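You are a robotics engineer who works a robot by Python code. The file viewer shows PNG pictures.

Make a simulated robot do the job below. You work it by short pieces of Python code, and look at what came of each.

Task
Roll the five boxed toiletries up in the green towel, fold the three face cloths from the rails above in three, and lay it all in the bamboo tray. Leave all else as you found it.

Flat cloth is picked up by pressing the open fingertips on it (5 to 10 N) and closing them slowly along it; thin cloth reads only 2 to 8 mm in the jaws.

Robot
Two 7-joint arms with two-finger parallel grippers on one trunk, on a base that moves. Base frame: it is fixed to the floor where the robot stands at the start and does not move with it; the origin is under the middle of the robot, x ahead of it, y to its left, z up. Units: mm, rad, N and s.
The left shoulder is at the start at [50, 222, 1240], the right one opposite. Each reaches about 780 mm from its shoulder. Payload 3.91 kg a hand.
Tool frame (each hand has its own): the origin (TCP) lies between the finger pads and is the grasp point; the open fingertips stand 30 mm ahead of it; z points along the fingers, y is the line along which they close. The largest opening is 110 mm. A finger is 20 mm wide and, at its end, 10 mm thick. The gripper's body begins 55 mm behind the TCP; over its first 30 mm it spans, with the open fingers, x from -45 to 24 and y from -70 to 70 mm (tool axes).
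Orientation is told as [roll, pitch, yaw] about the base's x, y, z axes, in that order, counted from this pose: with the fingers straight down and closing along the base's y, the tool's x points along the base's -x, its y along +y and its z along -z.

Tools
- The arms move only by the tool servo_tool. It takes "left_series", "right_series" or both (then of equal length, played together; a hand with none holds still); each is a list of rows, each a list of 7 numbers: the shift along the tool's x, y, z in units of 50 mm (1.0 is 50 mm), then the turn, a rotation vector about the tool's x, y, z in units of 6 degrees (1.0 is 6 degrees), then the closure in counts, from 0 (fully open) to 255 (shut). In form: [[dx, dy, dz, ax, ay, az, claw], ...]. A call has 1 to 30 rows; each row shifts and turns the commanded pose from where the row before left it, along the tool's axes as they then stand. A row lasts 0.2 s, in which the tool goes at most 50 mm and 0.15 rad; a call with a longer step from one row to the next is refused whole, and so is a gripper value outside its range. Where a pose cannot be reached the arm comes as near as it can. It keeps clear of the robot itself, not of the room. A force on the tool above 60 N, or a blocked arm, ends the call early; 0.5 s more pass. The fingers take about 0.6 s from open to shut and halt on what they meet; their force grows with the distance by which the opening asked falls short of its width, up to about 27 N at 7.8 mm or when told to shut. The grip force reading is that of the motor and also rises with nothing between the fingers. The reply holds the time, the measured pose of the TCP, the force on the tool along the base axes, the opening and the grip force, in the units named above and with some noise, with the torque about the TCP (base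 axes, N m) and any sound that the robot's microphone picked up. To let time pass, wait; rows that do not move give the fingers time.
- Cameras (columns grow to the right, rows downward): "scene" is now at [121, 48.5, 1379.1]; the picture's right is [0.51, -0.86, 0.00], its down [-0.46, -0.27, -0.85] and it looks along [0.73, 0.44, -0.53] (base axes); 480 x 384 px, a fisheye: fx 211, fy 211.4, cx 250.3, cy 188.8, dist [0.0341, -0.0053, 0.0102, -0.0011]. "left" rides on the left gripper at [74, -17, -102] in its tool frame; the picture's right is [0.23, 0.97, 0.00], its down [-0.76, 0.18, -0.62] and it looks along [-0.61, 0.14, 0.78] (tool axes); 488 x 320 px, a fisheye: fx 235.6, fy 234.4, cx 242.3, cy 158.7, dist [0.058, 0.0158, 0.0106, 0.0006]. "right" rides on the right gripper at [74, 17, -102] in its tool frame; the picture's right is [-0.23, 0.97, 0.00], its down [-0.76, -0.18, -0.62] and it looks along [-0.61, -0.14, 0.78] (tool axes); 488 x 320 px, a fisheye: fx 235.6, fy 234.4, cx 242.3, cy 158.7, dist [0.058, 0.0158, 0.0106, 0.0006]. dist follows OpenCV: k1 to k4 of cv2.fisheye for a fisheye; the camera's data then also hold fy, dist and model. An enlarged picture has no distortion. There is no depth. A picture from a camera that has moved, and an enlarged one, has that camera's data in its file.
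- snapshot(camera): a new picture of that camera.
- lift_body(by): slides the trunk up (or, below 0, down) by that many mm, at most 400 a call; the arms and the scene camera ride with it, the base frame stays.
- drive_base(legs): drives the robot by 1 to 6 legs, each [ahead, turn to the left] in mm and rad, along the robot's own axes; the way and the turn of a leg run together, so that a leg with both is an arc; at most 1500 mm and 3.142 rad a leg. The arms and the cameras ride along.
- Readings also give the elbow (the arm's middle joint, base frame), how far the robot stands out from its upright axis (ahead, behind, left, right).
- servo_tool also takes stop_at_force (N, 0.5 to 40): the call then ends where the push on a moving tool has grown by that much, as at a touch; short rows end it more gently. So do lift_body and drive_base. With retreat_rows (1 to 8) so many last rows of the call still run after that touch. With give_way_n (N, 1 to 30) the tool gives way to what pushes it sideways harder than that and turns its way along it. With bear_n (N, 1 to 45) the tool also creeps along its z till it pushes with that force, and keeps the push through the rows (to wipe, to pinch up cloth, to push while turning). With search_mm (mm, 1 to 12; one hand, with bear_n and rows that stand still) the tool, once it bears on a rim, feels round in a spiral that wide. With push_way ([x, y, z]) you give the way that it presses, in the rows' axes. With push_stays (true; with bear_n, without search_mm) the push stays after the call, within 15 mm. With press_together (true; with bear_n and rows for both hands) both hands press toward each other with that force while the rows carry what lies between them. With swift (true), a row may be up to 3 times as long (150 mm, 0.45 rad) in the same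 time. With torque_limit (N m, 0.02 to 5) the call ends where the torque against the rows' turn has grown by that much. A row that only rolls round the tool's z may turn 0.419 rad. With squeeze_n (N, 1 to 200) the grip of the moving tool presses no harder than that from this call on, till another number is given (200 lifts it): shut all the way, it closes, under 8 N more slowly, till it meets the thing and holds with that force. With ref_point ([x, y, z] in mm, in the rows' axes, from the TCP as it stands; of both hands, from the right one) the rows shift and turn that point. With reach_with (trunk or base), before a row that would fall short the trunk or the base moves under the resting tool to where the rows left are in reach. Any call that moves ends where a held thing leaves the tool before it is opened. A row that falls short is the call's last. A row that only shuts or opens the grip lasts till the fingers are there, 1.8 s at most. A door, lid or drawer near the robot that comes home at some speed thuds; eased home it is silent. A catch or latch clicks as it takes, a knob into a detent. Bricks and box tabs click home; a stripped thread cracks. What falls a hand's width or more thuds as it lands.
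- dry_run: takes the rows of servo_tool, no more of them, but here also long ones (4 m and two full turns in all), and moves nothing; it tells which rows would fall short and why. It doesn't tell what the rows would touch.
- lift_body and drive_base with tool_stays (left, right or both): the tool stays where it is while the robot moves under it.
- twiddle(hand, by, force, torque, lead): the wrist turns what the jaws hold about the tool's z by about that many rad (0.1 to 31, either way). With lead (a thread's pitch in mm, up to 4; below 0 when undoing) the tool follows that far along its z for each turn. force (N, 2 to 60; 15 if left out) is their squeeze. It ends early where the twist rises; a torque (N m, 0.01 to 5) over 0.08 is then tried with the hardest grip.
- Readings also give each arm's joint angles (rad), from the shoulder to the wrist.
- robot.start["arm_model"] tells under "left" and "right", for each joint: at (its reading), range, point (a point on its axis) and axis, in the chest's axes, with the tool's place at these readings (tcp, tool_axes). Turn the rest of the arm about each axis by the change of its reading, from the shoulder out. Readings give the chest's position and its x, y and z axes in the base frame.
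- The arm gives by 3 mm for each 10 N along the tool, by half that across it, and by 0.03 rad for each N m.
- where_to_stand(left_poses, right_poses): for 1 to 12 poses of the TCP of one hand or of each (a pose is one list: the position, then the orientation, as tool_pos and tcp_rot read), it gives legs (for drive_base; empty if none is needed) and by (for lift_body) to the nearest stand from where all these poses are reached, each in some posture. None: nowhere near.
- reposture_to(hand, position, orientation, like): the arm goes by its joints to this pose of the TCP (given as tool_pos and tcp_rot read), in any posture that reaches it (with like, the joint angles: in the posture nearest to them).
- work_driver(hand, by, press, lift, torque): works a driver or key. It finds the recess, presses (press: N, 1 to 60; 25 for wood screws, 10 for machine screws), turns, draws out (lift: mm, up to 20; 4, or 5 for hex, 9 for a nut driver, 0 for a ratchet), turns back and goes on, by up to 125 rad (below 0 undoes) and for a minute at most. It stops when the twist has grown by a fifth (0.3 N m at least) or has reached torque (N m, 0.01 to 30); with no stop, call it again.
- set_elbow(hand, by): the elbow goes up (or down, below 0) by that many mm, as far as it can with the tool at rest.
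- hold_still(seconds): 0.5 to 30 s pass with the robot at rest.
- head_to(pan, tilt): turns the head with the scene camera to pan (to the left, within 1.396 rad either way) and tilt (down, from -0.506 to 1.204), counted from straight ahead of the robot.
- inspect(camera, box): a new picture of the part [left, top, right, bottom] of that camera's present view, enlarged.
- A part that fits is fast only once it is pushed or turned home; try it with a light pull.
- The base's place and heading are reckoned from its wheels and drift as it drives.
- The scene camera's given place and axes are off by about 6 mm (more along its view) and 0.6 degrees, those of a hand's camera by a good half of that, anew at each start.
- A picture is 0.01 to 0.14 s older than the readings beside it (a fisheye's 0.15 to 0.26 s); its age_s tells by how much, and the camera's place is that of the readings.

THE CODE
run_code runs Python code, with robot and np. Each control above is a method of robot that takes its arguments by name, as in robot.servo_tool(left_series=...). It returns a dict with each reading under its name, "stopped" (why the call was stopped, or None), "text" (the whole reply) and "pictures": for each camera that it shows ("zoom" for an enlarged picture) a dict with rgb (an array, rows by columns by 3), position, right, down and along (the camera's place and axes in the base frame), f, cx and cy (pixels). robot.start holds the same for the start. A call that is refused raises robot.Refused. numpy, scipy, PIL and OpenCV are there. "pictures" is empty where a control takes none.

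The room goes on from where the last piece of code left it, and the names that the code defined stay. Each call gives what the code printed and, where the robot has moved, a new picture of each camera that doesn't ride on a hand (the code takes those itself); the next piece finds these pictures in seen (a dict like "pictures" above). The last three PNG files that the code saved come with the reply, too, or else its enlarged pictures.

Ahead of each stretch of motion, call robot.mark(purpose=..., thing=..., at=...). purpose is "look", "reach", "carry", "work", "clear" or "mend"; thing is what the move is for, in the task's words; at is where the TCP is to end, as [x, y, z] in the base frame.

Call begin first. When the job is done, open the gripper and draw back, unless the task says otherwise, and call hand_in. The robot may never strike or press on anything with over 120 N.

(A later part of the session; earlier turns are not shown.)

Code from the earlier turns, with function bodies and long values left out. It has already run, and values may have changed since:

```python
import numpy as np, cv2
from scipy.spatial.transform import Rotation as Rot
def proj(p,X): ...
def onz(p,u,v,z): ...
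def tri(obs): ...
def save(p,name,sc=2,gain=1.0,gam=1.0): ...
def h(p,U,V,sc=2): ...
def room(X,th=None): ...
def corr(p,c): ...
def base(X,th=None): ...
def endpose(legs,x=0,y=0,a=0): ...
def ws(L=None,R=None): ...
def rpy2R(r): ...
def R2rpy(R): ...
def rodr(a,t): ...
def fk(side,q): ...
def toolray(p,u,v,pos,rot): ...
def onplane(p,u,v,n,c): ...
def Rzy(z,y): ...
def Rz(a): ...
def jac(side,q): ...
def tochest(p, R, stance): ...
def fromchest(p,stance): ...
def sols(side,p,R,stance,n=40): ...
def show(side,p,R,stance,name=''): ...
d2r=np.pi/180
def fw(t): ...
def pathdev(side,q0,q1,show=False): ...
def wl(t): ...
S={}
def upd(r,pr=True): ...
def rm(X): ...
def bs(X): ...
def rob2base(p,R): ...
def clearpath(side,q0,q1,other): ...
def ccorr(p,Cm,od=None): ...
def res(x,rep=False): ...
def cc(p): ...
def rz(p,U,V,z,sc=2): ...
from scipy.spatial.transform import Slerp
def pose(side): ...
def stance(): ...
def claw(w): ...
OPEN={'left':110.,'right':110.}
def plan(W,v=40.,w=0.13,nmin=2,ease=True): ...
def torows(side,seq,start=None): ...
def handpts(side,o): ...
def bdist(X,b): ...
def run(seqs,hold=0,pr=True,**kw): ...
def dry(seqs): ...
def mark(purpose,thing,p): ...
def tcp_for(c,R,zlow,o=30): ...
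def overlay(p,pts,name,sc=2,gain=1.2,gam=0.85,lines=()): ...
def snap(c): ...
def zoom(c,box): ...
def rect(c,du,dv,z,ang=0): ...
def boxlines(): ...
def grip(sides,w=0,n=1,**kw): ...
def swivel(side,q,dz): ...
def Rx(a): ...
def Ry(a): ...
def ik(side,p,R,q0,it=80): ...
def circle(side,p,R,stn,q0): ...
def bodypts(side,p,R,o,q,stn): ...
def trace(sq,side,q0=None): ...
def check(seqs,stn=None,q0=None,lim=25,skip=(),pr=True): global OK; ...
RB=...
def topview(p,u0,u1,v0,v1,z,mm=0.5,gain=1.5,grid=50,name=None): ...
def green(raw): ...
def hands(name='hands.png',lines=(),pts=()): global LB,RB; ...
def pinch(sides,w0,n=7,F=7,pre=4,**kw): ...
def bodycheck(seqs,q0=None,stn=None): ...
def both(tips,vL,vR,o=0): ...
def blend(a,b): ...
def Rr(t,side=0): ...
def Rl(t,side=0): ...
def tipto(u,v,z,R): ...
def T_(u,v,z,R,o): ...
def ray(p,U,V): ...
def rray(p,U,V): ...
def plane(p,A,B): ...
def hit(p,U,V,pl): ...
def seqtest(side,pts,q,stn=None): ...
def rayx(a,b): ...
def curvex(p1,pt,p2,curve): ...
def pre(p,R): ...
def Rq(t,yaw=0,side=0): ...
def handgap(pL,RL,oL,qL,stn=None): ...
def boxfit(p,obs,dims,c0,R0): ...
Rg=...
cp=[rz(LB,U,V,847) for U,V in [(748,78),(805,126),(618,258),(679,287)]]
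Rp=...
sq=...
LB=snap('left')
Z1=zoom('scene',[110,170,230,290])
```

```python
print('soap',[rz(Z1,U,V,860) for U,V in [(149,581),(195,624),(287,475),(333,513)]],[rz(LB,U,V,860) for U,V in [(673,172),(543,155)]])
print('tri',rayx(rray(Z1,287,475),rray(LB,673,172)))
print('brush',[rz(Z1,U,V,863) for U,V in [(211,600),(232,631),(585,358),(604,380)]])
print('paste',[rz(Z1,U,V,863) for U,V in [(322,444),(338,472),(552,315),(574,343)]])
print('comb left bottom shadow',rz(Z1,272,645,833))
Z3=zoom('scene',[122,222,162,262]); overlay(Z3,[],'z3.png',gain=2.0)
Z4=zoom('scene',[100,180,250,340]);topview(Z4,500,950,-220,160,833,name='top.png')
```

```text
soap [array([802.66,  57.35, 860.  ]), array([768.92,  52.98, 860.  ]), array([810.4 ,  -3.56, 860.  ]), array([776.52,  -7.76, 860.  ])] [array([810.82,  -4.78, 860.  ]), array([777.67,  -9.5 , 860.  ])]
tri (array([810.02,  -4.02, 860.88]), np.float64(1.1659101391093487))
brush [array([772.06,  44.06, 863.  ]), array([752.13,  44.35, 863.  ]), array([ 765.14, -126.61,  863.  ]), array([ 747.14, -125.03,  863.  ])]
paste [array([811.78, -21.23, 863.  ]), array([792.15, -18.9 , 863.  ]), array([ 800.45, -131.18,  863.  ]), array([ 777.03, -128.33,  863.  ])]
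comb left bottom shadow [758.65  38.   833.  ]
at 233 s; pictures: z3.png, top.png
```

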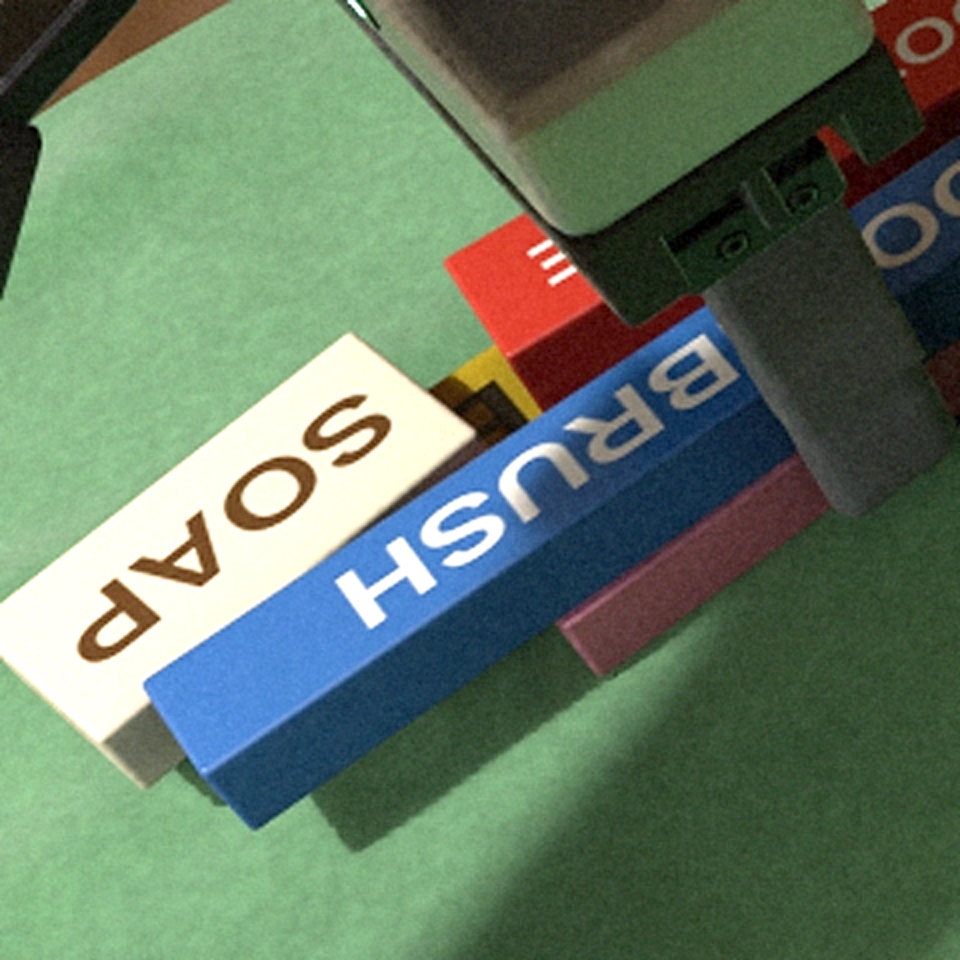

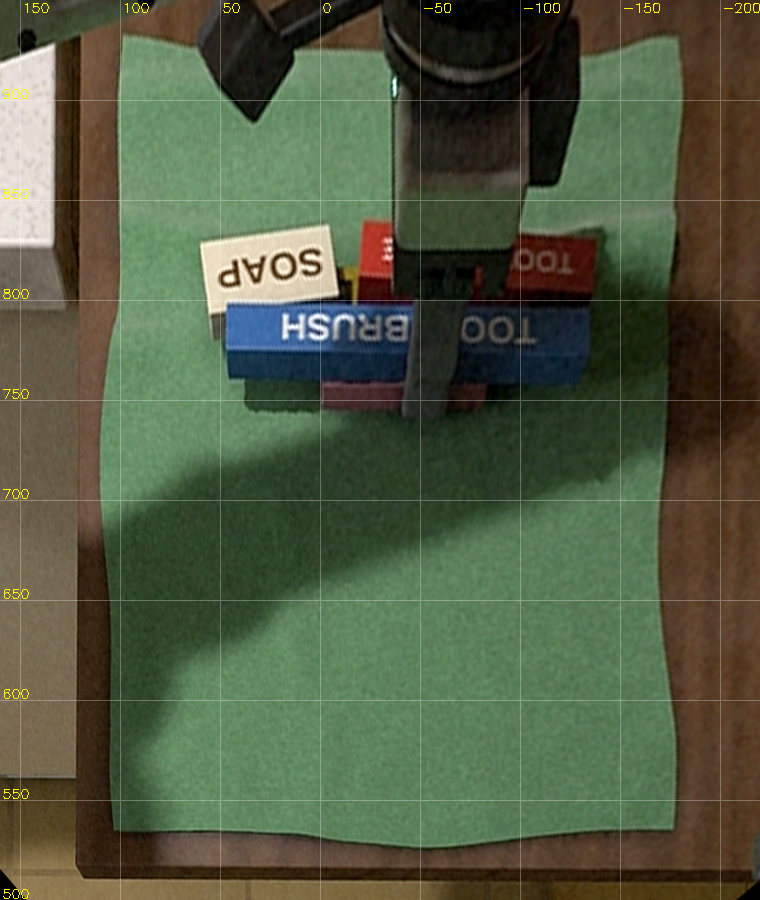

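```python
grip(['left'],74,squeeze_n=200)
R0=Rl(0)
sq=plan({'left':[T_(775,-51,876,R0,76),T_(783,10,886,R0,30),T_(793,76,876,R0,10),T_(794,77,851,R0,10),T_(794,57.5,851,R0,10),T_(793,66,858,R0,10),T_(780,66,890,R0,20),T_(745,40,930,Rl(8,-6),32)]},v=[20,32,30,16,8,10,25,30]); check(sq)
if OK:
    mark('work','soap box, nudging it onto the stack',tipto(794,57.5,851,R0)); run(sq)
Z4=zoom('scene',[100,180,250,340]);topview(Z4,500,950,-220,160,860,name='top.png')
LB=snap('left'); overlay(LB,[],'l.png',gain=1.3)
```

```text
left rows 17 ikerr 0.0 margin 0.35 J 6 q [0.76, 0.85, -0.86, 1.9, 0.98, -1.65, -0.14] elbow [ 659.  342. 1099.]
     {('tip', 'table'): (19.1, 0)}
t=239.3 stopped=None base=[126.6, 226.5, 0.029] chest z=1239.2
left: p=[740.36  43.21 959.9 ] z=[0.14, -0.1, -0.98] y=[0.99, 0.01, 0.14] F=[ 1.2  0.1 -0.5] open=32.7 gf=0.2 elbow=[ 660.  343. 1100.]
     q=[0.77, 0.86, -0.87, 1.91, 0.99, -1.64, -0.14]
right: p=[ 504.19 -219.81  937.5 ] z=[0.63, -0.31, -0.71] y=[-0.63, 0.32, -0.7] F=[ 0.48  0.64 -3.6 ] open=34.0 gf=0.0 elbow=[ 131. -116.  942.]
     q=[-0.11, 0.1, -0.4, 2.25, -0.15, -1.35, -1.32]
  | left joints allow a turn about the tool's z of: [2.967, -3.491] | stops so far: 1
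   err {'left': [-0.5, 0.1, 0.4]}
at 239 s; pictures: scene, top.png, l.png
```

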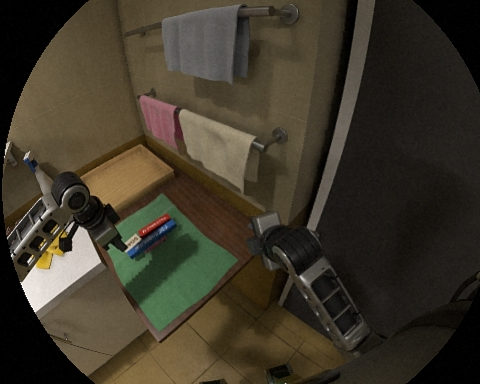

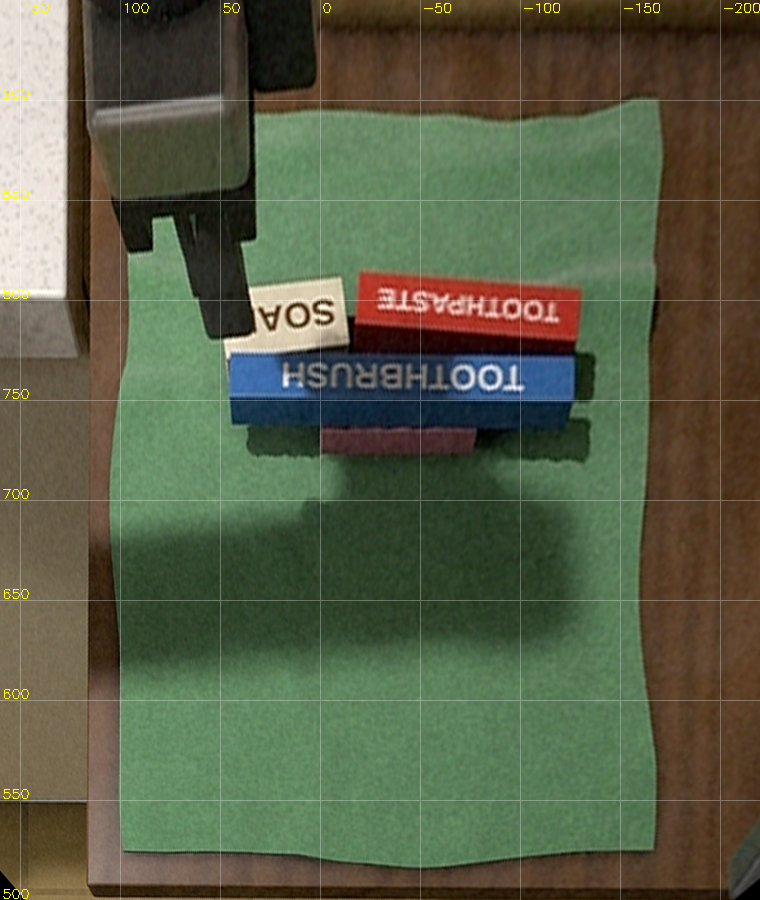

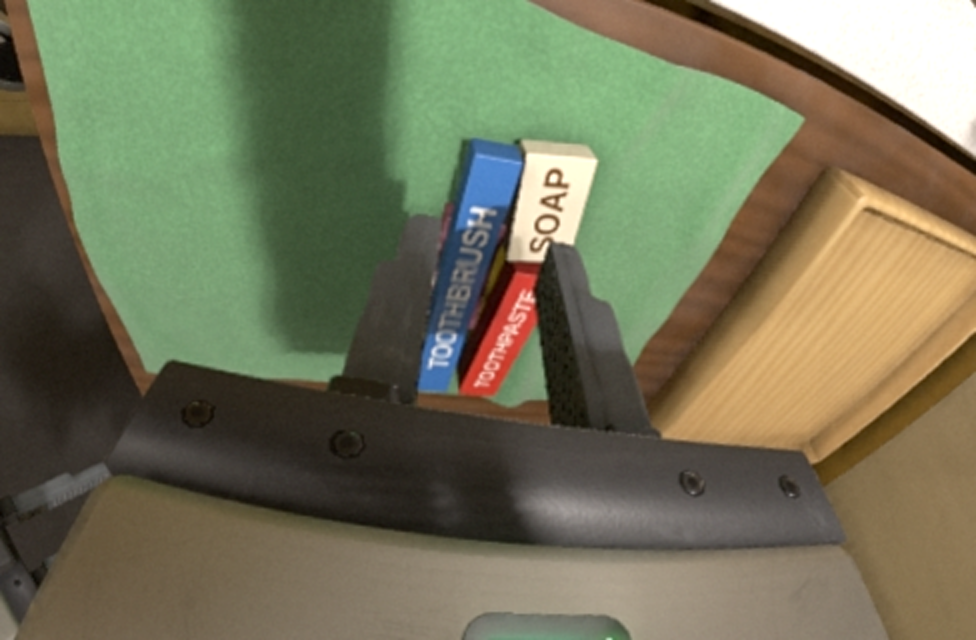

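```python
def lin(pts):
    out=[]
    for a,b in zip(pts[:-1],pts[1:]):
        n=max(1,int(np.ceil(np.linalg.norm(a[0]-b[0])/30)),int(np.ceil(Rot.from_matrix(a[1]@b[1].T).magnitude()/0.13)))
        Ri=Slerp([0,1],Rot.from_matrix([a[1],b[1]]))(np.linspace(0,1,n+1)[1:]).as_matrix()
        out+=[(a[0]+(b[0]-a[0])*t,R,b[2]) for t,R in zip(np.linspace(0,1,n+1)[1:],Ri)]
    return out
def ride(p,R,s0,s1):
    Rr_=Rz(s1[2]-s0[2]); return np.array([s1[0],s1[1],s1[3]])+Rr_@(p-np.array([s0[0],s0[1],s0[3]])),Rr_@R
class Sim:
    def __init__(s): s.st=tuple(float(x) for x in stance()); s.P={k:pose(k)+(OPEN[k],) for k in('left','right')}; s.q={k:np.array(S[k+'_joint angles']) for k in s.P}; s.ok=True
    def go(s,W,pr=True,skip=('table',),lim=25):
        sq={k:lin([s.P[k]]+W[k]) for k in W}; s.q.update(check(sq,stn=s.st,q0=s.q,skip=skip,pr=pr,lim=lim)); s.ok&=OK
        for k in W: s.P[k]=W[k][-1]
        return s
    def base(s,st,pr=True,n=4,skip=('table',)):
        s0=np.array(s.st); P0=dict(s.P)
        for t in np.linspace(0,1,n+1)[1:]:
            s1=tuple(s0+(np.array(st)-s0)*t); s.P={k:ride(P0[k][0],P0[k][1],s0,s1)+(P0[k][2],) for k in P0}
            check({k:[s.P[k]] for k in s.P},stn=s1,q0=s.q,skip=skip,pr=False); s.ok&=OK
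            if not OK and pr: print('  base step',np.round(s1,2)); check({k:[s.P[k]] for k in s.P},stn=s1,q0=s.q,skip=skip)
        s.st=tuple(st); return s
    def tuck(s,k,dz): s.q[k]=swivel(k,s.q[k],dz); return s
for st in [(391,81,-0.154,1240),(392,104,-0.154,1240),(385,125,-0.25,1240),(392,104,0,1240)]:
    print('=======',st)
    m=Sim().base((242,104,st[2],1240)).base(st)
    m.go(both([(885,900,15,32),(904,860,0,32),(904,835,0,32)],44,-120))
    m.go(both([(880,875,0),(820,915,5),(780,905,8),(757,870,8),(735,855,8),(730,920,25)],44,-120))
```

```text
======= (391, 81, -0.154, 1240)
left rows 11 ikerr 0.0001 margin 0.32 J 6 q [0.98, 0.11, -1.15, 1.03, 0.9, -1.52, -0.61] elbow [ 726.  269. 1081.]
     {}
right rows 8 ikerr 0.0001 margin 0.18 J 6 q [0.72, -0.09, -0.24, 1.01, 0.1, -1.73, -1.47] elbow [ 618. -148. 1030.]
     {('cam', 'cream'): (22.3, 3), ('cam', 'pink'): (20.1, 4)}
left rows 13 ikerr 0.0001 margin 0.1 J 6 q [0.95, 0.27, -1.5, 2.12, 0.56, -1.91, 0.23] elbow [ 719.  317. 1070.]
     {}
right rows 13 ikerr 0.0 margin 0.1 J 6 q [0.32, 0.66, -0.75, 2.35, 0.43, -1.72, -0.72] elbow [ 470. -330. 1014.]
     {('cam', 'pink'): (20.0, 2), ('elbow', 'cream'): (-64.4, 3), ('upper', 'cream'): (-14.3, 3), ('cam', 'cream'): (20.0, 3), ('fore', 'cream'): (-67.1, 5), ('upper', 'rail'): (-21.5, 4), ('elbow', 'wall'): (-57.4, 10), ('fore', 'wall'): (-27.0, 12), ('upper', 'wall'): (2.4, 12)}
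======= (392, 104, -0.154, 1240)
left rows 12 ikerr 0.0001 margin 0.32 J 6 q [1.0, 0.04, -1.16, 0.94, 0.89, -1.51, -0.61] elbow [ 726.  269. 1085.]
     {}
right rows 8 ikerr 0.0001 margin 0.18 J 6 q [0.72, -0.04, -0.24, 1.02, 0.12, -1.73, -1.5] elbow [ 617. -138. 1028.]
     {('cam', 'cream'): (22.3, 3), ('cam', 'pink'): (20.1, 4)}
left rows 13 ikerr 0.0 margin 0.1 J 6 q [0.96, 0.19, -1.51, 2.05, 0.57, -1.91, 0.24] elbow [ 722.  316. 1072.]
     {}
right rows 13 ikerr 0.0 margin 0.1 J 6 q [0.25, 0.71, -0.65, 2.36, 0.46, -1.68, -0.79] elbow [ 452. -317. 1018.]
     {('cam', 'pink'): (20.0, 2), ('elbow', 'cream'): (-65.9, 4), ('cam', 'cream'): (20.0, 3), ('fore', 'cream'): (-63.7, 6), ('upper', 'cream'): (-4.7, 4), ('upper', 'rail'): (-11.1, 4), ('elbow', 'wall'): (-39.5, 10), ('fore', 'wall'): (-16.9, 12), ('upper', 'wall'): (21.9, 12)}
======= (385, 125, -0.25, 1240)
left rows 11 ikerr 0.0001 margin 0.32 J 6 q [0.99, 0.1, -1.13, 0.97, 0.89, -1.52, -0.57] elbow [ 737.  278. 1083.]
     {}
right rows 9 ikerr 0.0001 margin 0.25 J 6 q [0.85, -0.11, -0.28, 0.77, 0.14, -1.62, -1.55] elbow [ 615. -124. 1060.]
     {('cam', 'cream'): (22.3, 4), ('cam', 'pink'): (20.1, 5)}
left rows 13 ikerr 0.0 margin 0.1 J 6 q [0.99, 0.22, -1.51, 2.03, 0.61, -1.91, 0.32] elbow [ 739.  311. 1079.]
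     {}
right rows 13 ikerr 0.0001 margin 0.1 J 6 q [0.29, 0.59, -0.6, 2.26, 0.47, -1.69, -0.97] elbow [ 424. -275. 1001.]
     {('cam', 'pink'): (20.0, 2), ('cam', 'cream'): (20.0, 3), ('fore', 'cream'): (-33.9, 6), ('elbow', 'cream'): (-44.0, 4), ('upper', 'rail'): (20.1, 4), ('elbow', 'wall'): (7.1, 10), ('fore', 'wall'): (19.0, 12)}
======= (392, 104, 0, 1240)
left rows 15 ikerr 0.0001 margin 0.15 J 2 q [1.07, -0.25, -1.2, 0.59, 0.9, -1.42, -0.78] elbow [ 694.  235. 1110.]
     {}
right rows 9 ikerr 0.0 margin 0.11 J 6 q [0.58, 0.1, -0.13, 1.25, 0.16, -1.82, -1.47] elbow [ 621. -145. 1003.]
     {('cam', 'cream'): (22.3, 4), ('cam', 'pink'): (20.1, 5)}
left rows 13 ikerr 0.0001 margin 0.11 J 6 q [0.89, 0.05, -1.47, 1.94, 0.48, -1.9, 0.05] elbow [ 674.  322. 1053.]
     {}
right rows 13 ikerr 0.0 margin 0.04 J 4 q [0.04, 0.87, -0.47, 2.48, 0.47, -1.62, -0.67] elbow [ 467. -340. 1043.]
     {('cam', 'pink'): (20.0, 2), ('fore', 'cream'): (-68.1, 5), ('elbow', 'cream'): (-63.6, 3), ('upper', 'cream'): (-27.1, 4), ('upper', 'rail'): (-20.2, 4), ('cam', 'cream'): (20.0, 3), ('elbow', 'wall'): (-58.0, 10), ('fore', 'wall'): (-35.3, 12), ('upper', 'wall'): (-1.0, 12), ('fore', 'rail'): (16.4, 12), ('elbow', 'door'): (14.9, 12)}
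at 239 s; pictures: none, as the robot has not moved
```

```python
for st,bk in [((380,83,-0.154,1240),170),((372,105,-0.15,1240),160),((365,100,-0.1,1240),160)]:
    print('=======',st)
    m=Sim().base((242,104,st[2],1240)).base(st)
    m.go(both([(885,900,22,32),(904,855,0,32),(904,835,0,32)],44,-120))
    m.go(both([(890,860,15),(865,895,32),(820,912,38),(785,897,42),(772,872,42),(745,885,42)],44,-120))
    s2=(st[0]-bk*np.cos(st[2]),st[1]-bk*np.sin(st[2]),st[2],1240)
    m.base(s2); print(m.P['right'][0],m.P['left'][0])
    m.go(both([(562,860,15,32),(562,835,0,32)],44,-120))
```

```text
======= (380, 83, -0.154, 1240)
left rows 11 ikerr 0.0001 margin 0.34 J 6 q [1.0, 0.08, -1.14, 0.94, 0.9, -1.51, -0.66] elbow [ 717.  262. 1086.]
     {}
right rows 8 ikerr 0.0001 margin 0.24 J 6 q [0.77, -0.09, -0.25, 0.93, 0.11, -1.69, -1.47] elbow [ 617. -146. 1040.]
     {('cam', 'cream'): (20.1, 3), ('cam', 'pink'): (20.8, 4)}
left rows 12 ikerr 0.0001 margin 0.14 J 6 q [0.76, 0.27, -1.59, 2.03, 0.03, -1.87, 0.14] elbow [ 670.  323. 1027.]
     {}
right rows 12 ikerr 0.0 margin 0.23 J 4 q [-0.26, 0.16, -0.31, 2.28, -0.07, -1.27, -1.36] elbow [ 332. -177.  950.]
     {('cam', 'cream'): (22.0, 7)}
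[556.94 -93.92 907.29] [556.94  70.08 907.29]
left rows 7 ikerr 0.0 margin 0.17 J 6 q [0.72, 0.18, -1.22, 1.65, 0.74, -1.74, -0.17] elbow [ 499.  324. 1022.]
     {}
right rows 7 ikerr 0.0 margin 0.1 J 6 q [0.29, 0.38, -0.51, 1.86, 0.49, -1.91, -1.12] elbow [ 308. -233.  977.]
     {}
======= (372, 105, -0.15, 1240)
left rows 12 ikerr 0.0 margin 0.34 J 6 q [1.04, -0.03, -1.14, 0.77, 0.9, -1.47, -0.7] elbow [ 708.  252. 1097.]
     {}
right rows 9 ikerr 0.0001 margin 0.26 J 6 q [0.8, -0.05, -0.24, 0.87, 0.14, -1.66, -1.51] elbow [ 616. -136. 1048.]
     {('cam', 'cream'): (20.1, 4), ('cam', 'pink'): (20.8, 5)}
left rows 12 ikerr 0.0001 margin 0.16 J 6 q [0.79, 0.2, -1.6, 1.94, 0.06, -1.85, 0.15] elbow [ 668.  324. 1032.]
     {}
right rows 12 ikerr 0.0001 margin 0.24 J 4 q [-0.24, 0.18, -0.23, 2.27, 0.01, -1.26, -1.41] elbow [ 330. -163.  950.]
     {('cam', 'cream'): (22.0, 7)}
[566.72 -96.09 907.29] [566.72  67.91 907.29]
left rows 7 ikerr 0.0 margin 0.18 J 6 q [0.74, 0.11, -1.23, 1.59, 0.74, -1.73, -0.16] elbow [ 502.  325. 1025.]
     {}
right rows 7 ikerr 0.0001 margin 0.1 J 6 q [0.26, 0.4, -0.44, 1.87, 0.5, -1.91, -1.18] elbow [ 302. -218.  977.]
     {}
======= (365, 100, -0.1, 1240)
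left rows 13 ikerr 0.0 margin 0.27 J 2 q [1.08, -0.14, -1.15, 0.6, 0.91, -1.42, -0.79] elbow [ 692.  232. 1110.]
     {}
right rows 9 ikerr 0.0001 margin 0.25 J 6 q [0.78, -0.02, -0.21, 0.91, 0.14, -1.68, -1.49] elbow [ 616. -139. 1043.]
     {('cam', 'cream'): (20.1, 4), ('cam', 'pink'): (20.8, 5)}
left rows 12 ikerr 0.0001 margin 0.2 J 6 q [0.81, 0.18, -1.6, 1.92, 0.08, -1.8, 0.12] elbow [ 654.  327. 1035.]
     {}
right rows 12 ikerr 0.0001 margin 0.23 J 4 q [-0.26, 0.18, -0.2, 2.28, -0.01, -1.26, -1.38] elbow [ 331. -170.  952.]
     {('cam', 'cream'): (22.0, 7)}
[ 565.73 -104.03  907.29] [565.73  59.97 907.29]
left rows 7 ikerr 0.0 margin 0.22 J 6 q [0.77, 0.1, -1.25, 1.56, 0.76, -1.71, -0.21] elbow [ 489.  322. 1030.]
     {}
right rows 7 ikerr 0.0 margin 0.1 J 6 q [0.25, 0.41, -0.43, 1.88, 0.5, -1.91, -1.13] elbow [ 307. -229.  977.]
     {}
at 239 s; pictures: none, as the robot has not moved
```

```python
mark('reach','green towel, far edge',tipto(904,-120,836,Rr(0)))
upd(robot.drive_base(legs=[[0,0.464],[137,0]]),False); print(stance(),S['stopped'])
W=both([(885,895,18,32),(903,862,3,32)],44,-120)
sq=plan(W,v=[45,20],w=0.14); check(sq)
if OK and not S['stopped']: run(sq)
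hands()
Z1=zoom('scene',[130,170,330,370]); overlay(Z1,[],'z1.png',gain=1.6)
```

```text
(np.float64(375.79779954147864), np.float64(84.30832615929847), -0.14400000000000002, np.float64(1239.2)) None
left rows 11 ikerr 0.0001 margin 0.29 J 6 q [1.03, 0.11, -1.16, 1.05, 0.89, -1.54, -0.6] elbow [ 716.  273. 1093.]
     {}
right rows 11 ikerr 0.0001 margin 0.24 J 6 q [0.74, -0.07, -0.24, 1.08, 0.11, -1.76, -1.46] elbow [ 608. -149. 1033.]
     {('cam', 'cream'): (20.2, 6), ('cam', 'pink'): (20.1, 7)}
t=245.4 stopped=None base=[250.3, 290.4, 0.499] chest z=1239.1
left: p=[901.62  43.97 892.3 ] z=[0.06, 0.0, -1.0] y=[1.0, -0.0, 0.06] F=[-1.4  2.3  1. ] open=32.7 gf=0.0 elbow=[ 715.  273. 1091.]
     q=[1.02, 0.1, -1.14, 1.05, 0.88, -1.55, -0.6]
right: p=[ 900.58 -120.19  892.4 ] z=[0.05, -0.0, -1.0] y=[-1.0, 0.0, -0.05] F=[-1.36  0.52  0.5 ] open=31.1 gf=0.0 elbow=[ 608. -149. 1031.]
     q=[0.73, -0.06, -0.25, 1.09, 0.11, -1.76, -1.46]
  | left joints allow a turn about the tool's z of: [2.443, -4.014] | right joints allow a turn about the tool's z of: [2.269, -1.92] | stops so far: 1
   err {'left': [0.2, -0.0, 0.3], 'right': [-0.8, -0.2, 0.4]}
at 245 s; pictures: scene, hands.png, z1.png
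```

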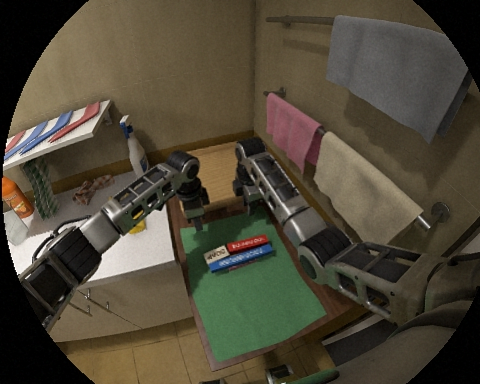

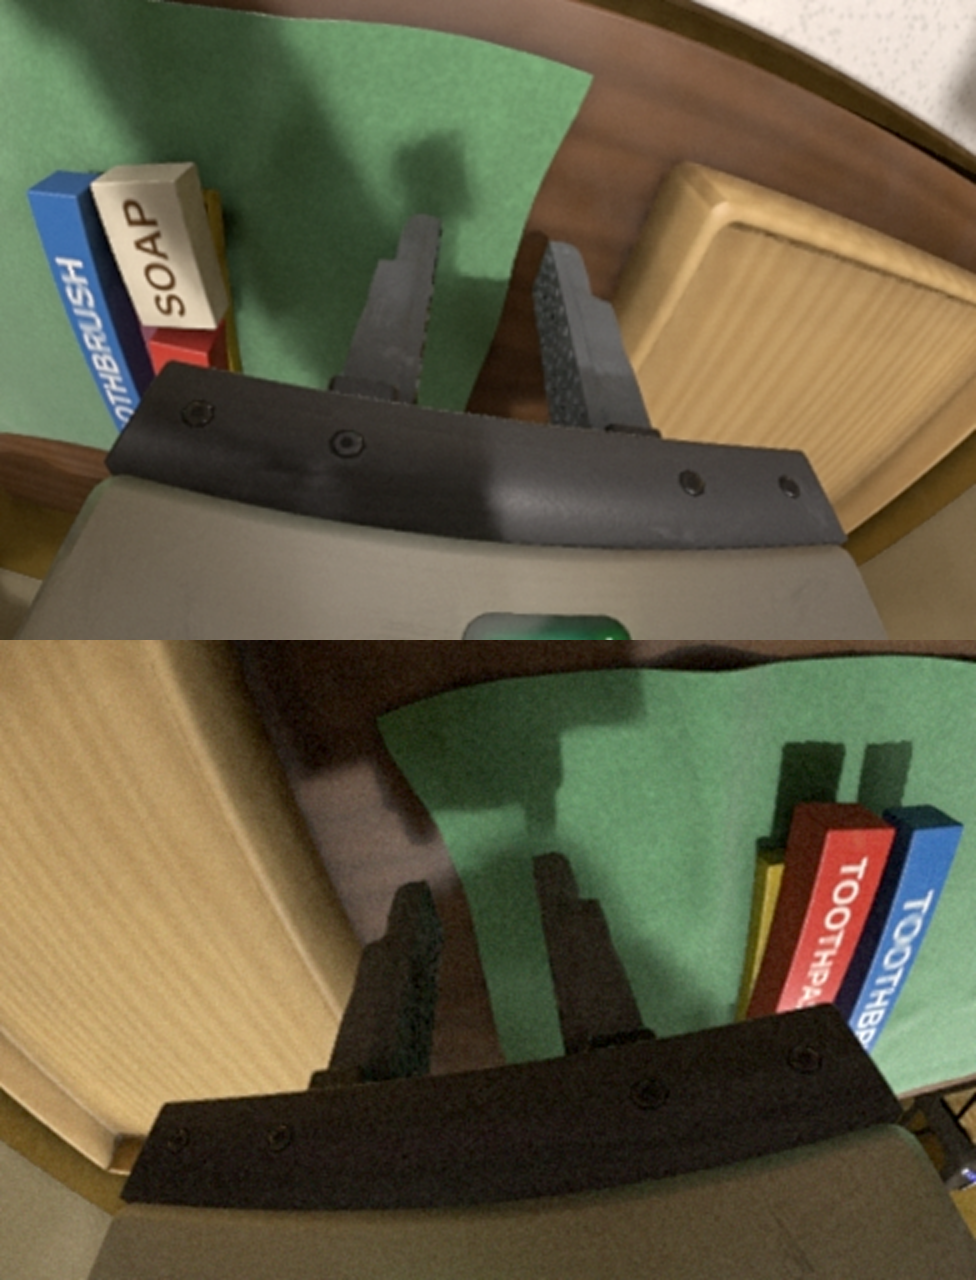

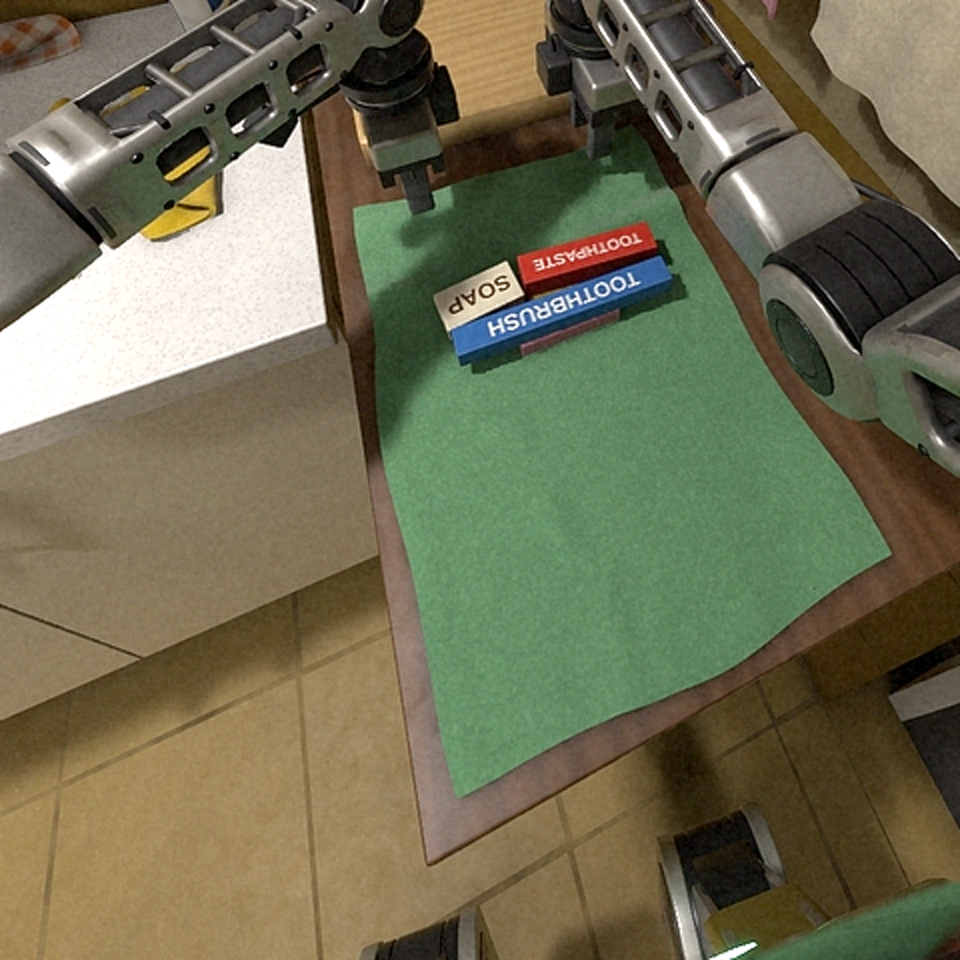

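```python
print('L edge',[rz(LB,U,V,833) for U,V in [(593,76),(548,170),(522,232),(505,300),(470,400)]])
print('R edge',[rz(RB,U,V-640,833) for U,V in [(377,716),(412,790),(445,845),(470,910),(500,1050)]])
print('stack L',rz(LB,181,176,860),rz(LB,218,328,860),rz(LB,29,189,863),rz(LB,218,194,833),' R',rz(RB,829,832-640,863),rz(RB,962,825-640,863),rz(RB,758,852-640,833))
print('scene',[rz(Z1,U,V,833) for U,V in [(354,208),(630,127),(459,796),(891,552)]],rz(Z1,428,862,830))
```

```text
L edge [array([927.31, 101.25, 833.  ]), array([922.08,  64.72, 833.  ]), array([919.57,  37.92, 833.  ]), array([921.2 ,   4.69, 833.  ]), array([919.49, -60.99, 833.  ])]
R edge [array([ 925.4 , -178.51,  833.  ]), array([ 921.78, -150.41,  833.  ]), array([ 916.27, -127.04,  833.  ]), array([914.35, -97.17, 833.  ]), array([920.72, -10.23, 833.  ])]
stack L [801.68  53.81 860.  ] [807.63  -8.95 860.  ] [739.87  44.9  863.  ] [801.31  34.81 833.  ]  R [ 787.94 -124.8   863.  ] [ 731.1  -121.89  863.  ] [ 798.12 -103.47  833.  ]
scene [array([928.51, 102.22, 833.  ]), array([ 926.46, -169.86,  833.  ]), array([532.1 , 103.92, 833.  ]), array([ 534.44, -174.81,  833.  ])] [515.78 124.05 830.  ]
at 245 s; pictures: none, as the robot has not moved
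```

```python
print('scene paste',[rz(Z1,U,V,863) for U,V in [(517,257),(523,279),(648,223),(655,243)]],'brush',[rz(Z1,U,V,863) for U,V in [(453,329),(457,348),(661,255),(667,272)]],'soap',[rz(Z1,U,V,860) for U,V in [(434,290),(507,261)]])
print(rayx(rray(Z1,648,223),rray(RB,829,832-640)),rayx(rray(Z1,667,272),rray(RB,962,825-640)),rayx(rray(Z1,630,127),rray(RB,377,716-640)),rayx(rray(Z1,434,290),rray(LB,181,176)))
Z2=zoom('right',[180,20,300,140]); overlay(Z2,[],'z2.png',gain=2.2)
```

```text
scene paste [array([806.81, -15.51, 863.  ]), array([786.28, -13.99, 863.  ]), array([ 797.13, -127.08,  863.  ]), array([ 777.39, -124.11,  863.  ])] brush [array([766.32,  46.5 , 863.  ]), array([751.07,  47.24, 863.  ]), array([ 765.46, -123.74,  863.  ]), array([ 749.87, -121.4 ,  863.  ])] soap [array([804.66,  52.64, 860.  ]), array([808.16,  -7.32, 860.  ])]
(array([ 792.72, -126.45,  868.63]), np.float64(3.3349484488657306)) (array([ 743.36, -122.73,  871.53]), np.float64(9.469486595095168)) (array([ 930.65, -175.31,  824.24]), np.float64(6.57286775152826)) (array([802.99,  53.59, 861.8 ]), np.float64(2.1723810519908286))
at 245 s; pictures: z2.png
```

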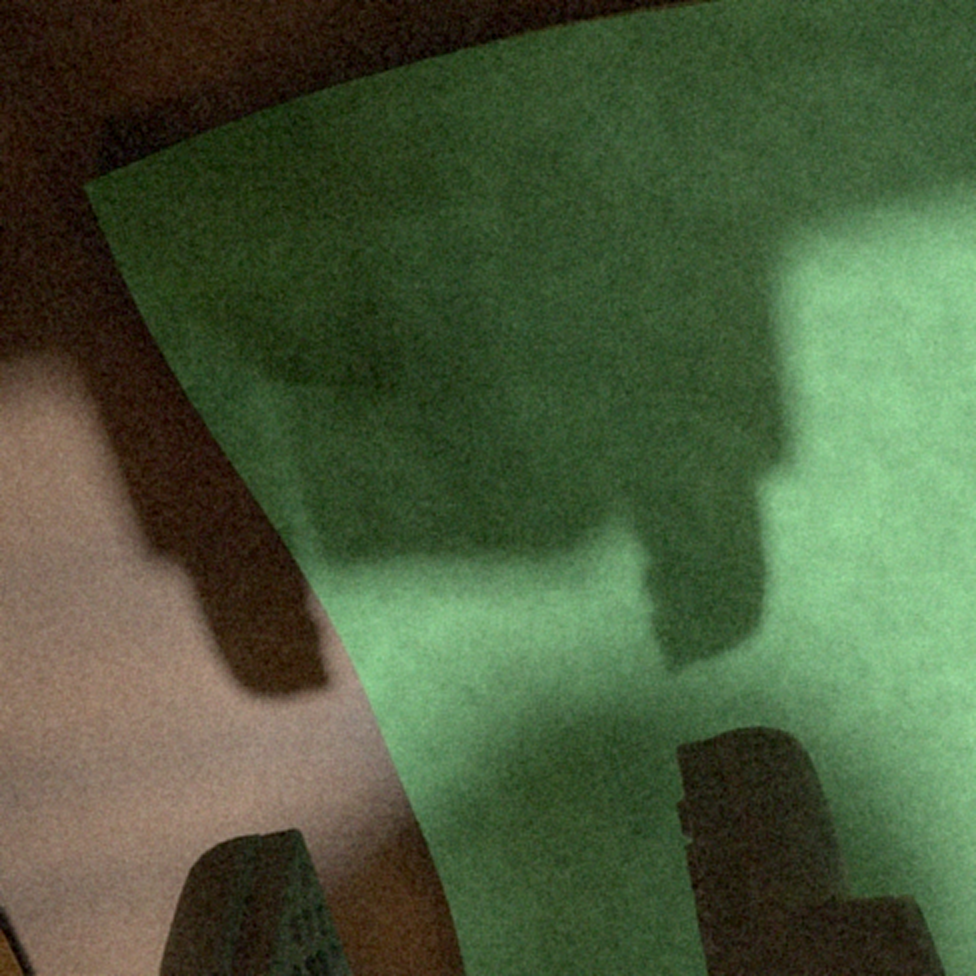

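```python
sq=plan({'left':[T_(899.5,44,835,Rl(0),32)],'right':[T_(896.5,-120,835,Rr(0),32)]},v=12); check(sq)
if OK:
    run(sq,pr=False,squeeze_n=200)
    mark('work','green towel, pinching the far edge',tipto(897,-120,833,Rr(0)))
    pinch(['left','right'],32,n=6,F=6,pre=2)
hands()
Z1=zoom('scene',[130,170,330,370]); topview(Z1,500,970,-220,160,833,name='top.png')
```

```text
left rows 4 ikerr 0.0 margin 0.46 J 2 q [1.01, 0.06, -1.15, 0.93, 0.9, -1.5, -0.66] elbow [ 711.  260. 1086.]
     {('tip', 'table'): (5.0, 3)}
right rows 4 ikerr 0.0 margin 0.25 J 6 q [0.74, -0.07, -0.25, 0.98, 0.12, -1.71, -1.47] elbow [ 610. -148. 1034.]
     {('tip', 'table'): (5.0, 3)}
t=249.2 stopped=None base=[250.3, 290.4, 0.499] chest z=1239.1
left: p=[899.04  43.03 861.4 ] z=[-0.01, -0.0, -1.0] y=[1.0, -0.0, -0.01] F=[-2.38 -0.84  5.7 ] open=3.5 gf=27.1 elbow=[ 710.  257. 1086.]
     q=[1.0, 0.05, -1.14, 0.9, 0.9, -1.5, -0.68]
right: p=[ 897.24 -119.81  863.  ] z=[-0.0, 0.01, -1.0] y=[-1.0, 0.0, 0.0] F=[-2.5 -0.5  6.1] open=3.2 gf=27.1 elbow=[ 611. -148. 1035.]
     q=[0.75, -0.07, -0.25, 0.96, 0.12, -1.7, -1.47]
  | left joints allow a turn about the tool's z of: [2.443, -4.014] | right joints allow a turn about the tool's z of: [2.793, -1.745] | stops so far: 1
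at 249 s; pictures: scene, hands.png, top.png
```

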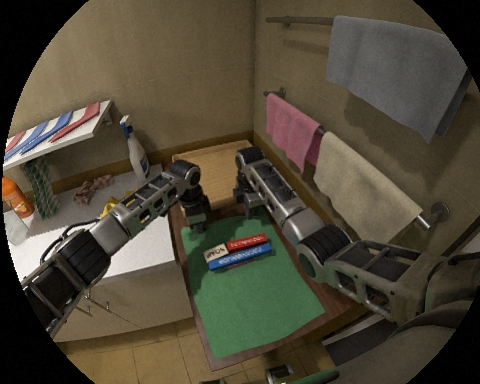

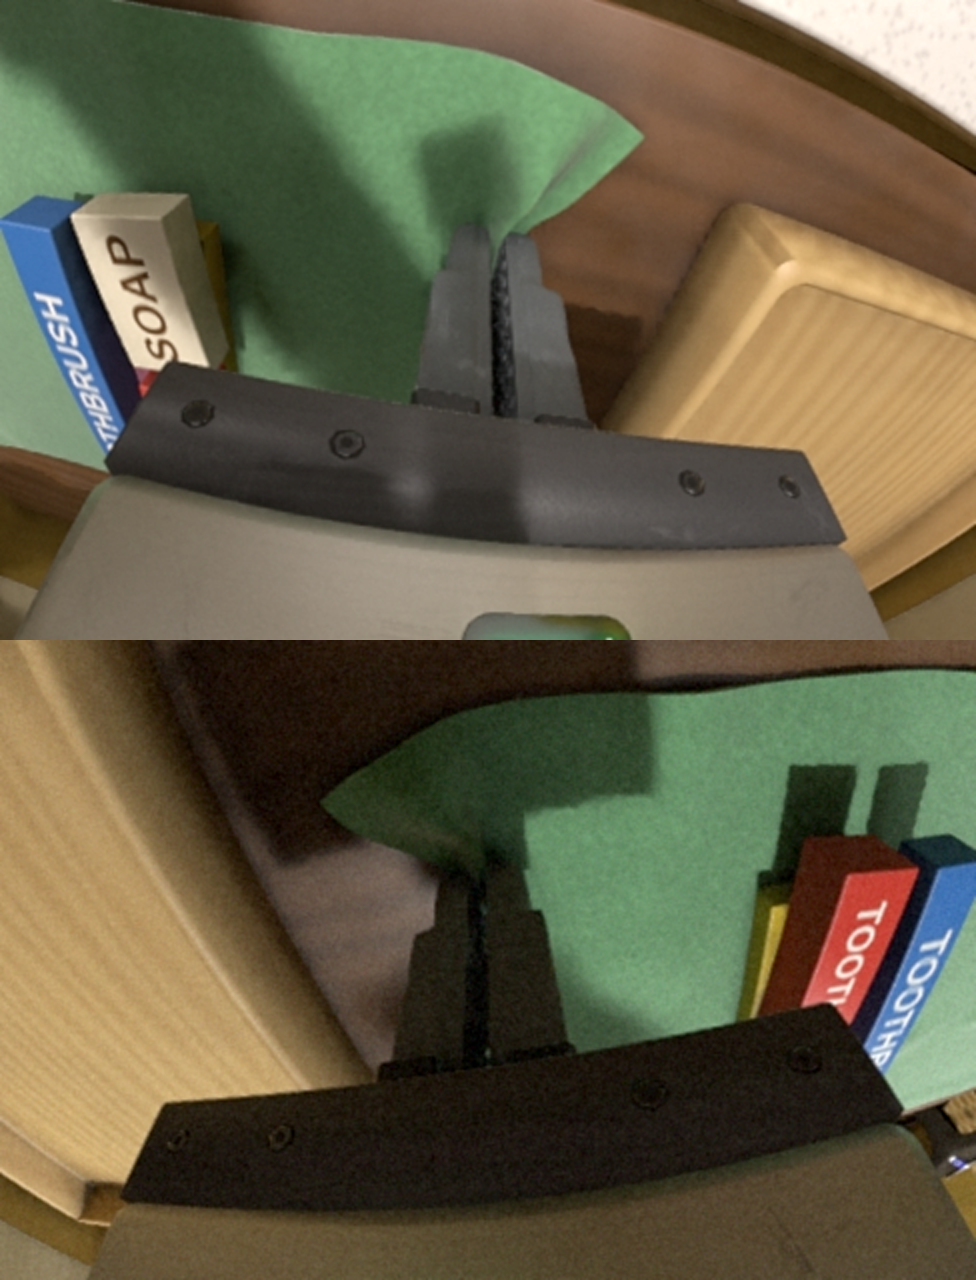

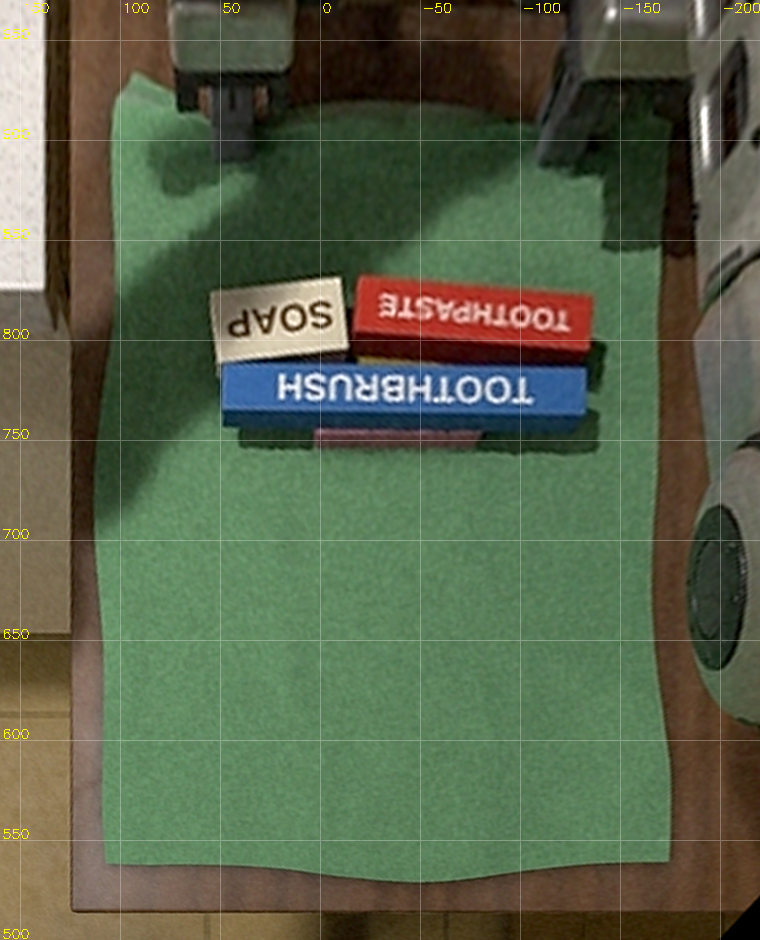

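```python
W=both([(892,855,12),(868,895,28),(835,913,36),(805,918,40),(775,906,42),(760,886,42),(755,874,42)],43,-119)
sq=plan(W,v=[16,25,25,22,20,14,8],w=0.12); check(sq); bodycheck(sq)
if OK:
    mark('work','green towel, rolling the far edge over the boxes',sq['right'][-1][0]); run(sq)
hands()
Z1=zoom('scene',[150,190,310,350]); overlay(Z1,[],'z1.png',gain=1.6)
```

```text
left rows 14 ikerr 0.0001 margin 0.18 J 6 q [0.77, 0.26, -1.6, 1.97, 0.04, -1.8, 0.14] elbow [ 667.  326. 1030.]
     {('tip', 'table'): (6.1, 0)}
right rows 14 ikerr 0.0001 margin 0.27 J 4 q [-0.22, 0.17, -0.31, 2.22, -0.06, -1.24, -1.34] elbow [ 340. -180.  948.]
     {('tip', 'table'): (7.2, 0), ('cam', 'cream'): (21.9, 6)}
  torso left {}
  torso right {'fore': (38, 13)}
t=252.5 stopped=None base=[250.3, 290.4, 0.499] chest z=1239.0
left: p=[735.42  43.29 894.3 ] z=[0.67, 0.0, -0.74] y=[0.74, -0.0, 0.67] F=[ 0.62 -0.34  0.8 ] open=3.5 gf=27.4 elbow=[ 665.  325. 1027.]
     q=[0.76, 0.26, -1.59, 1.96, 0.02, -1.8, 0.13]
right: p=[ 734.78 -119.17  894.  ] z=[0.67, -0.0, -0.74] y=[-0.74, 0.0, -0.67] F=[1.32 0.76 1.5 ] open=3.2 gf=26.6 elbow=[ 339. -181.  948.]
     q=[-0.23, 0.18, -0.31, 2.22, -0.07, -1.23, -1.34]
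  | left joints allow a turn about the tool's z of: [4.189, -2.269] | right joints allow a turn about the tool's z of: [0.349, -3.665] | stops so far: 1
   err {'left': [0.5, 0.3, -2.0], 'right': [-0.1, -0.2, -2.3]}
at 254 s; pictures: scene, hands.png, z1.png
```

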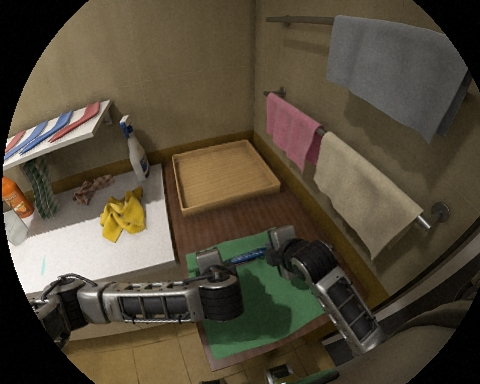

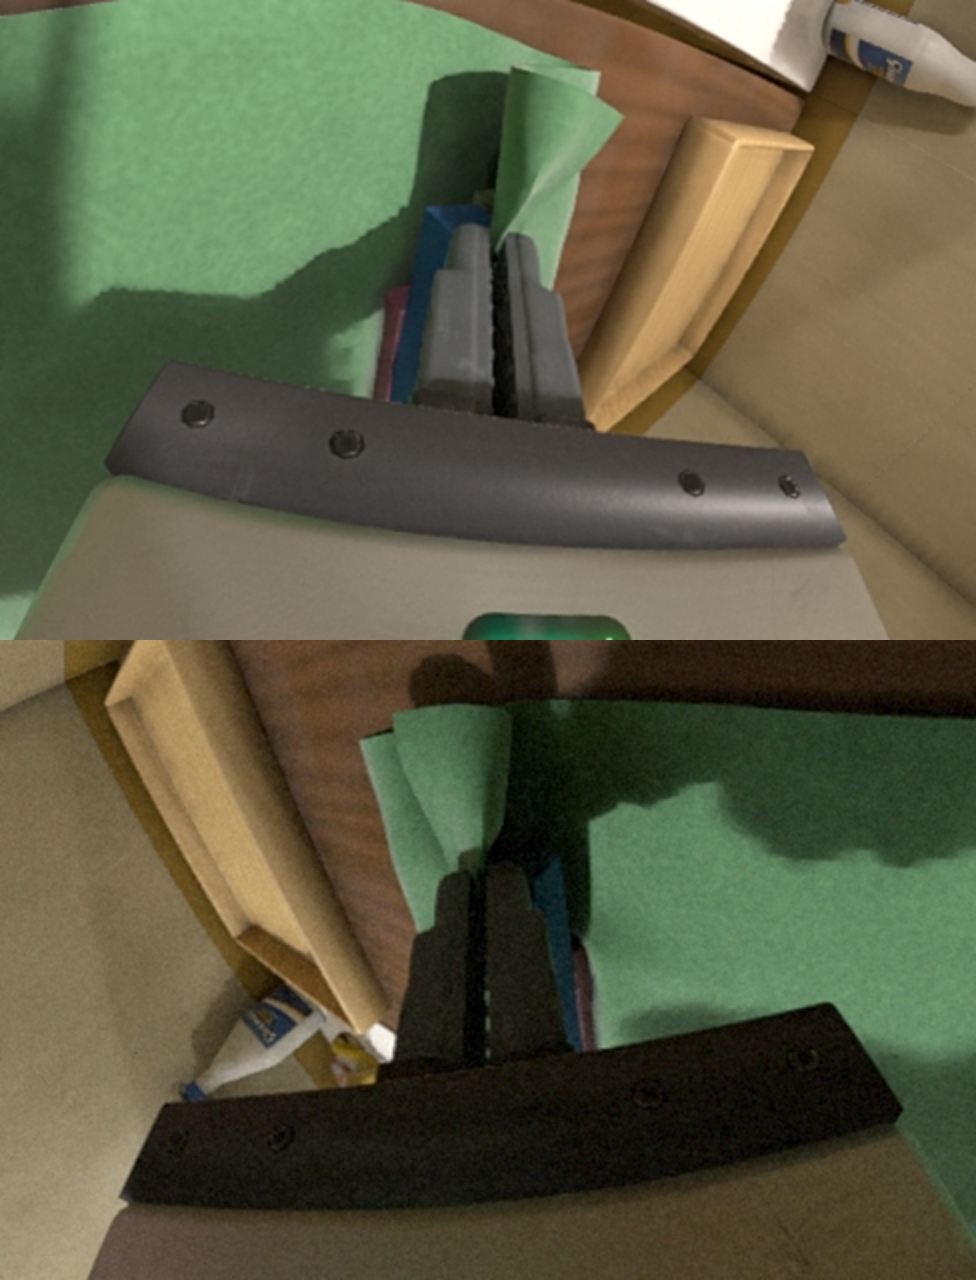

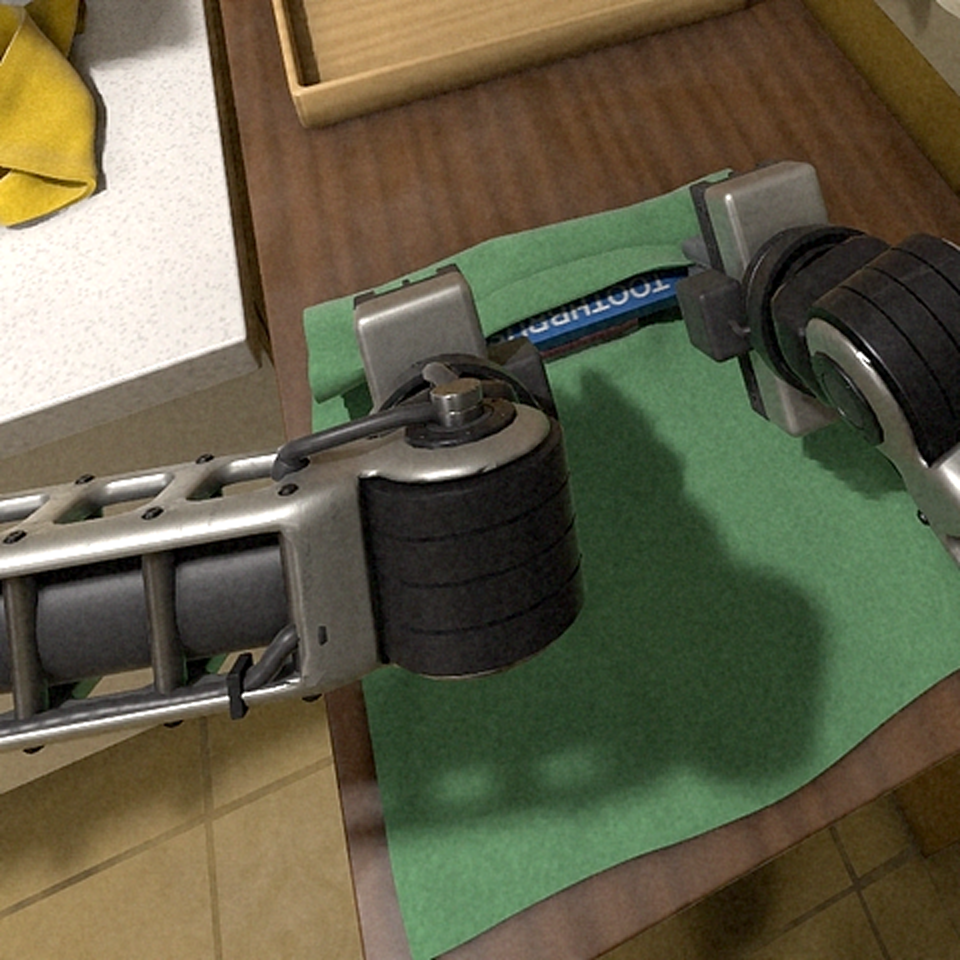

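```python
print('far silhouette',[rz(Z1,U,V,860) for U,V in [(305,308),(420,268),(500,237),(620,208),(728,170)]])
print('fold',[rz(Z1,U,V,873) for U,V in [(492,333),(570,298),(680,266)]],'edge',[rz(Z1,U,V,885) for U,V in [(480,297),(570,262),(670,245)]])
print('brush near top',[rz(Z1,U,V,863) for U,V in [(540,338),(672,293)]],'cap near bottom',[rz(Z1,U,V,833) for U,V in [(548,362),(638,328)]])
print('near corner',rz(Z1,415,958,833))
Z2=zoom('left',[200,15,330,145]); overlay(Z2,[],'z2.png',gain=1.4)
Z3=zoom('scene',[195,205,285,275]); overlay(Z3,[],'z3.png',gain=1.8)
```

```text
far silhouette [array([814.91, 100.17, 860.  ]), array([815.69,  34.03, 860.  ]), array([818.38, -15.46, 860.  ]), array([810.69, -90.23, 860.  ]), array([ 811.65, -165.36,  860.  ])]
fold [array([754.39,   7.75, 873.  ]), array([758.13, -38.36, 873.  ]), array([ 753.54, -103.53,  873.  ])] edge [array([770.34,   8.71, 885.  ]), array([772.3 , -43.87, 885.  ]), array([ 761.45, -100.24,  885.  ])]
brush near top [array([747.12, -16.57, 863.  ]), array([744.85, -95.06, 863.  ])] cap near bottom [array([746.86, -19.88, 833.  ]), array([746.77, -75.66, 833.  ])]
near corner [540.41 106.4  833.  ]
at 255 s; pictures: z2.png, z3.png
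```

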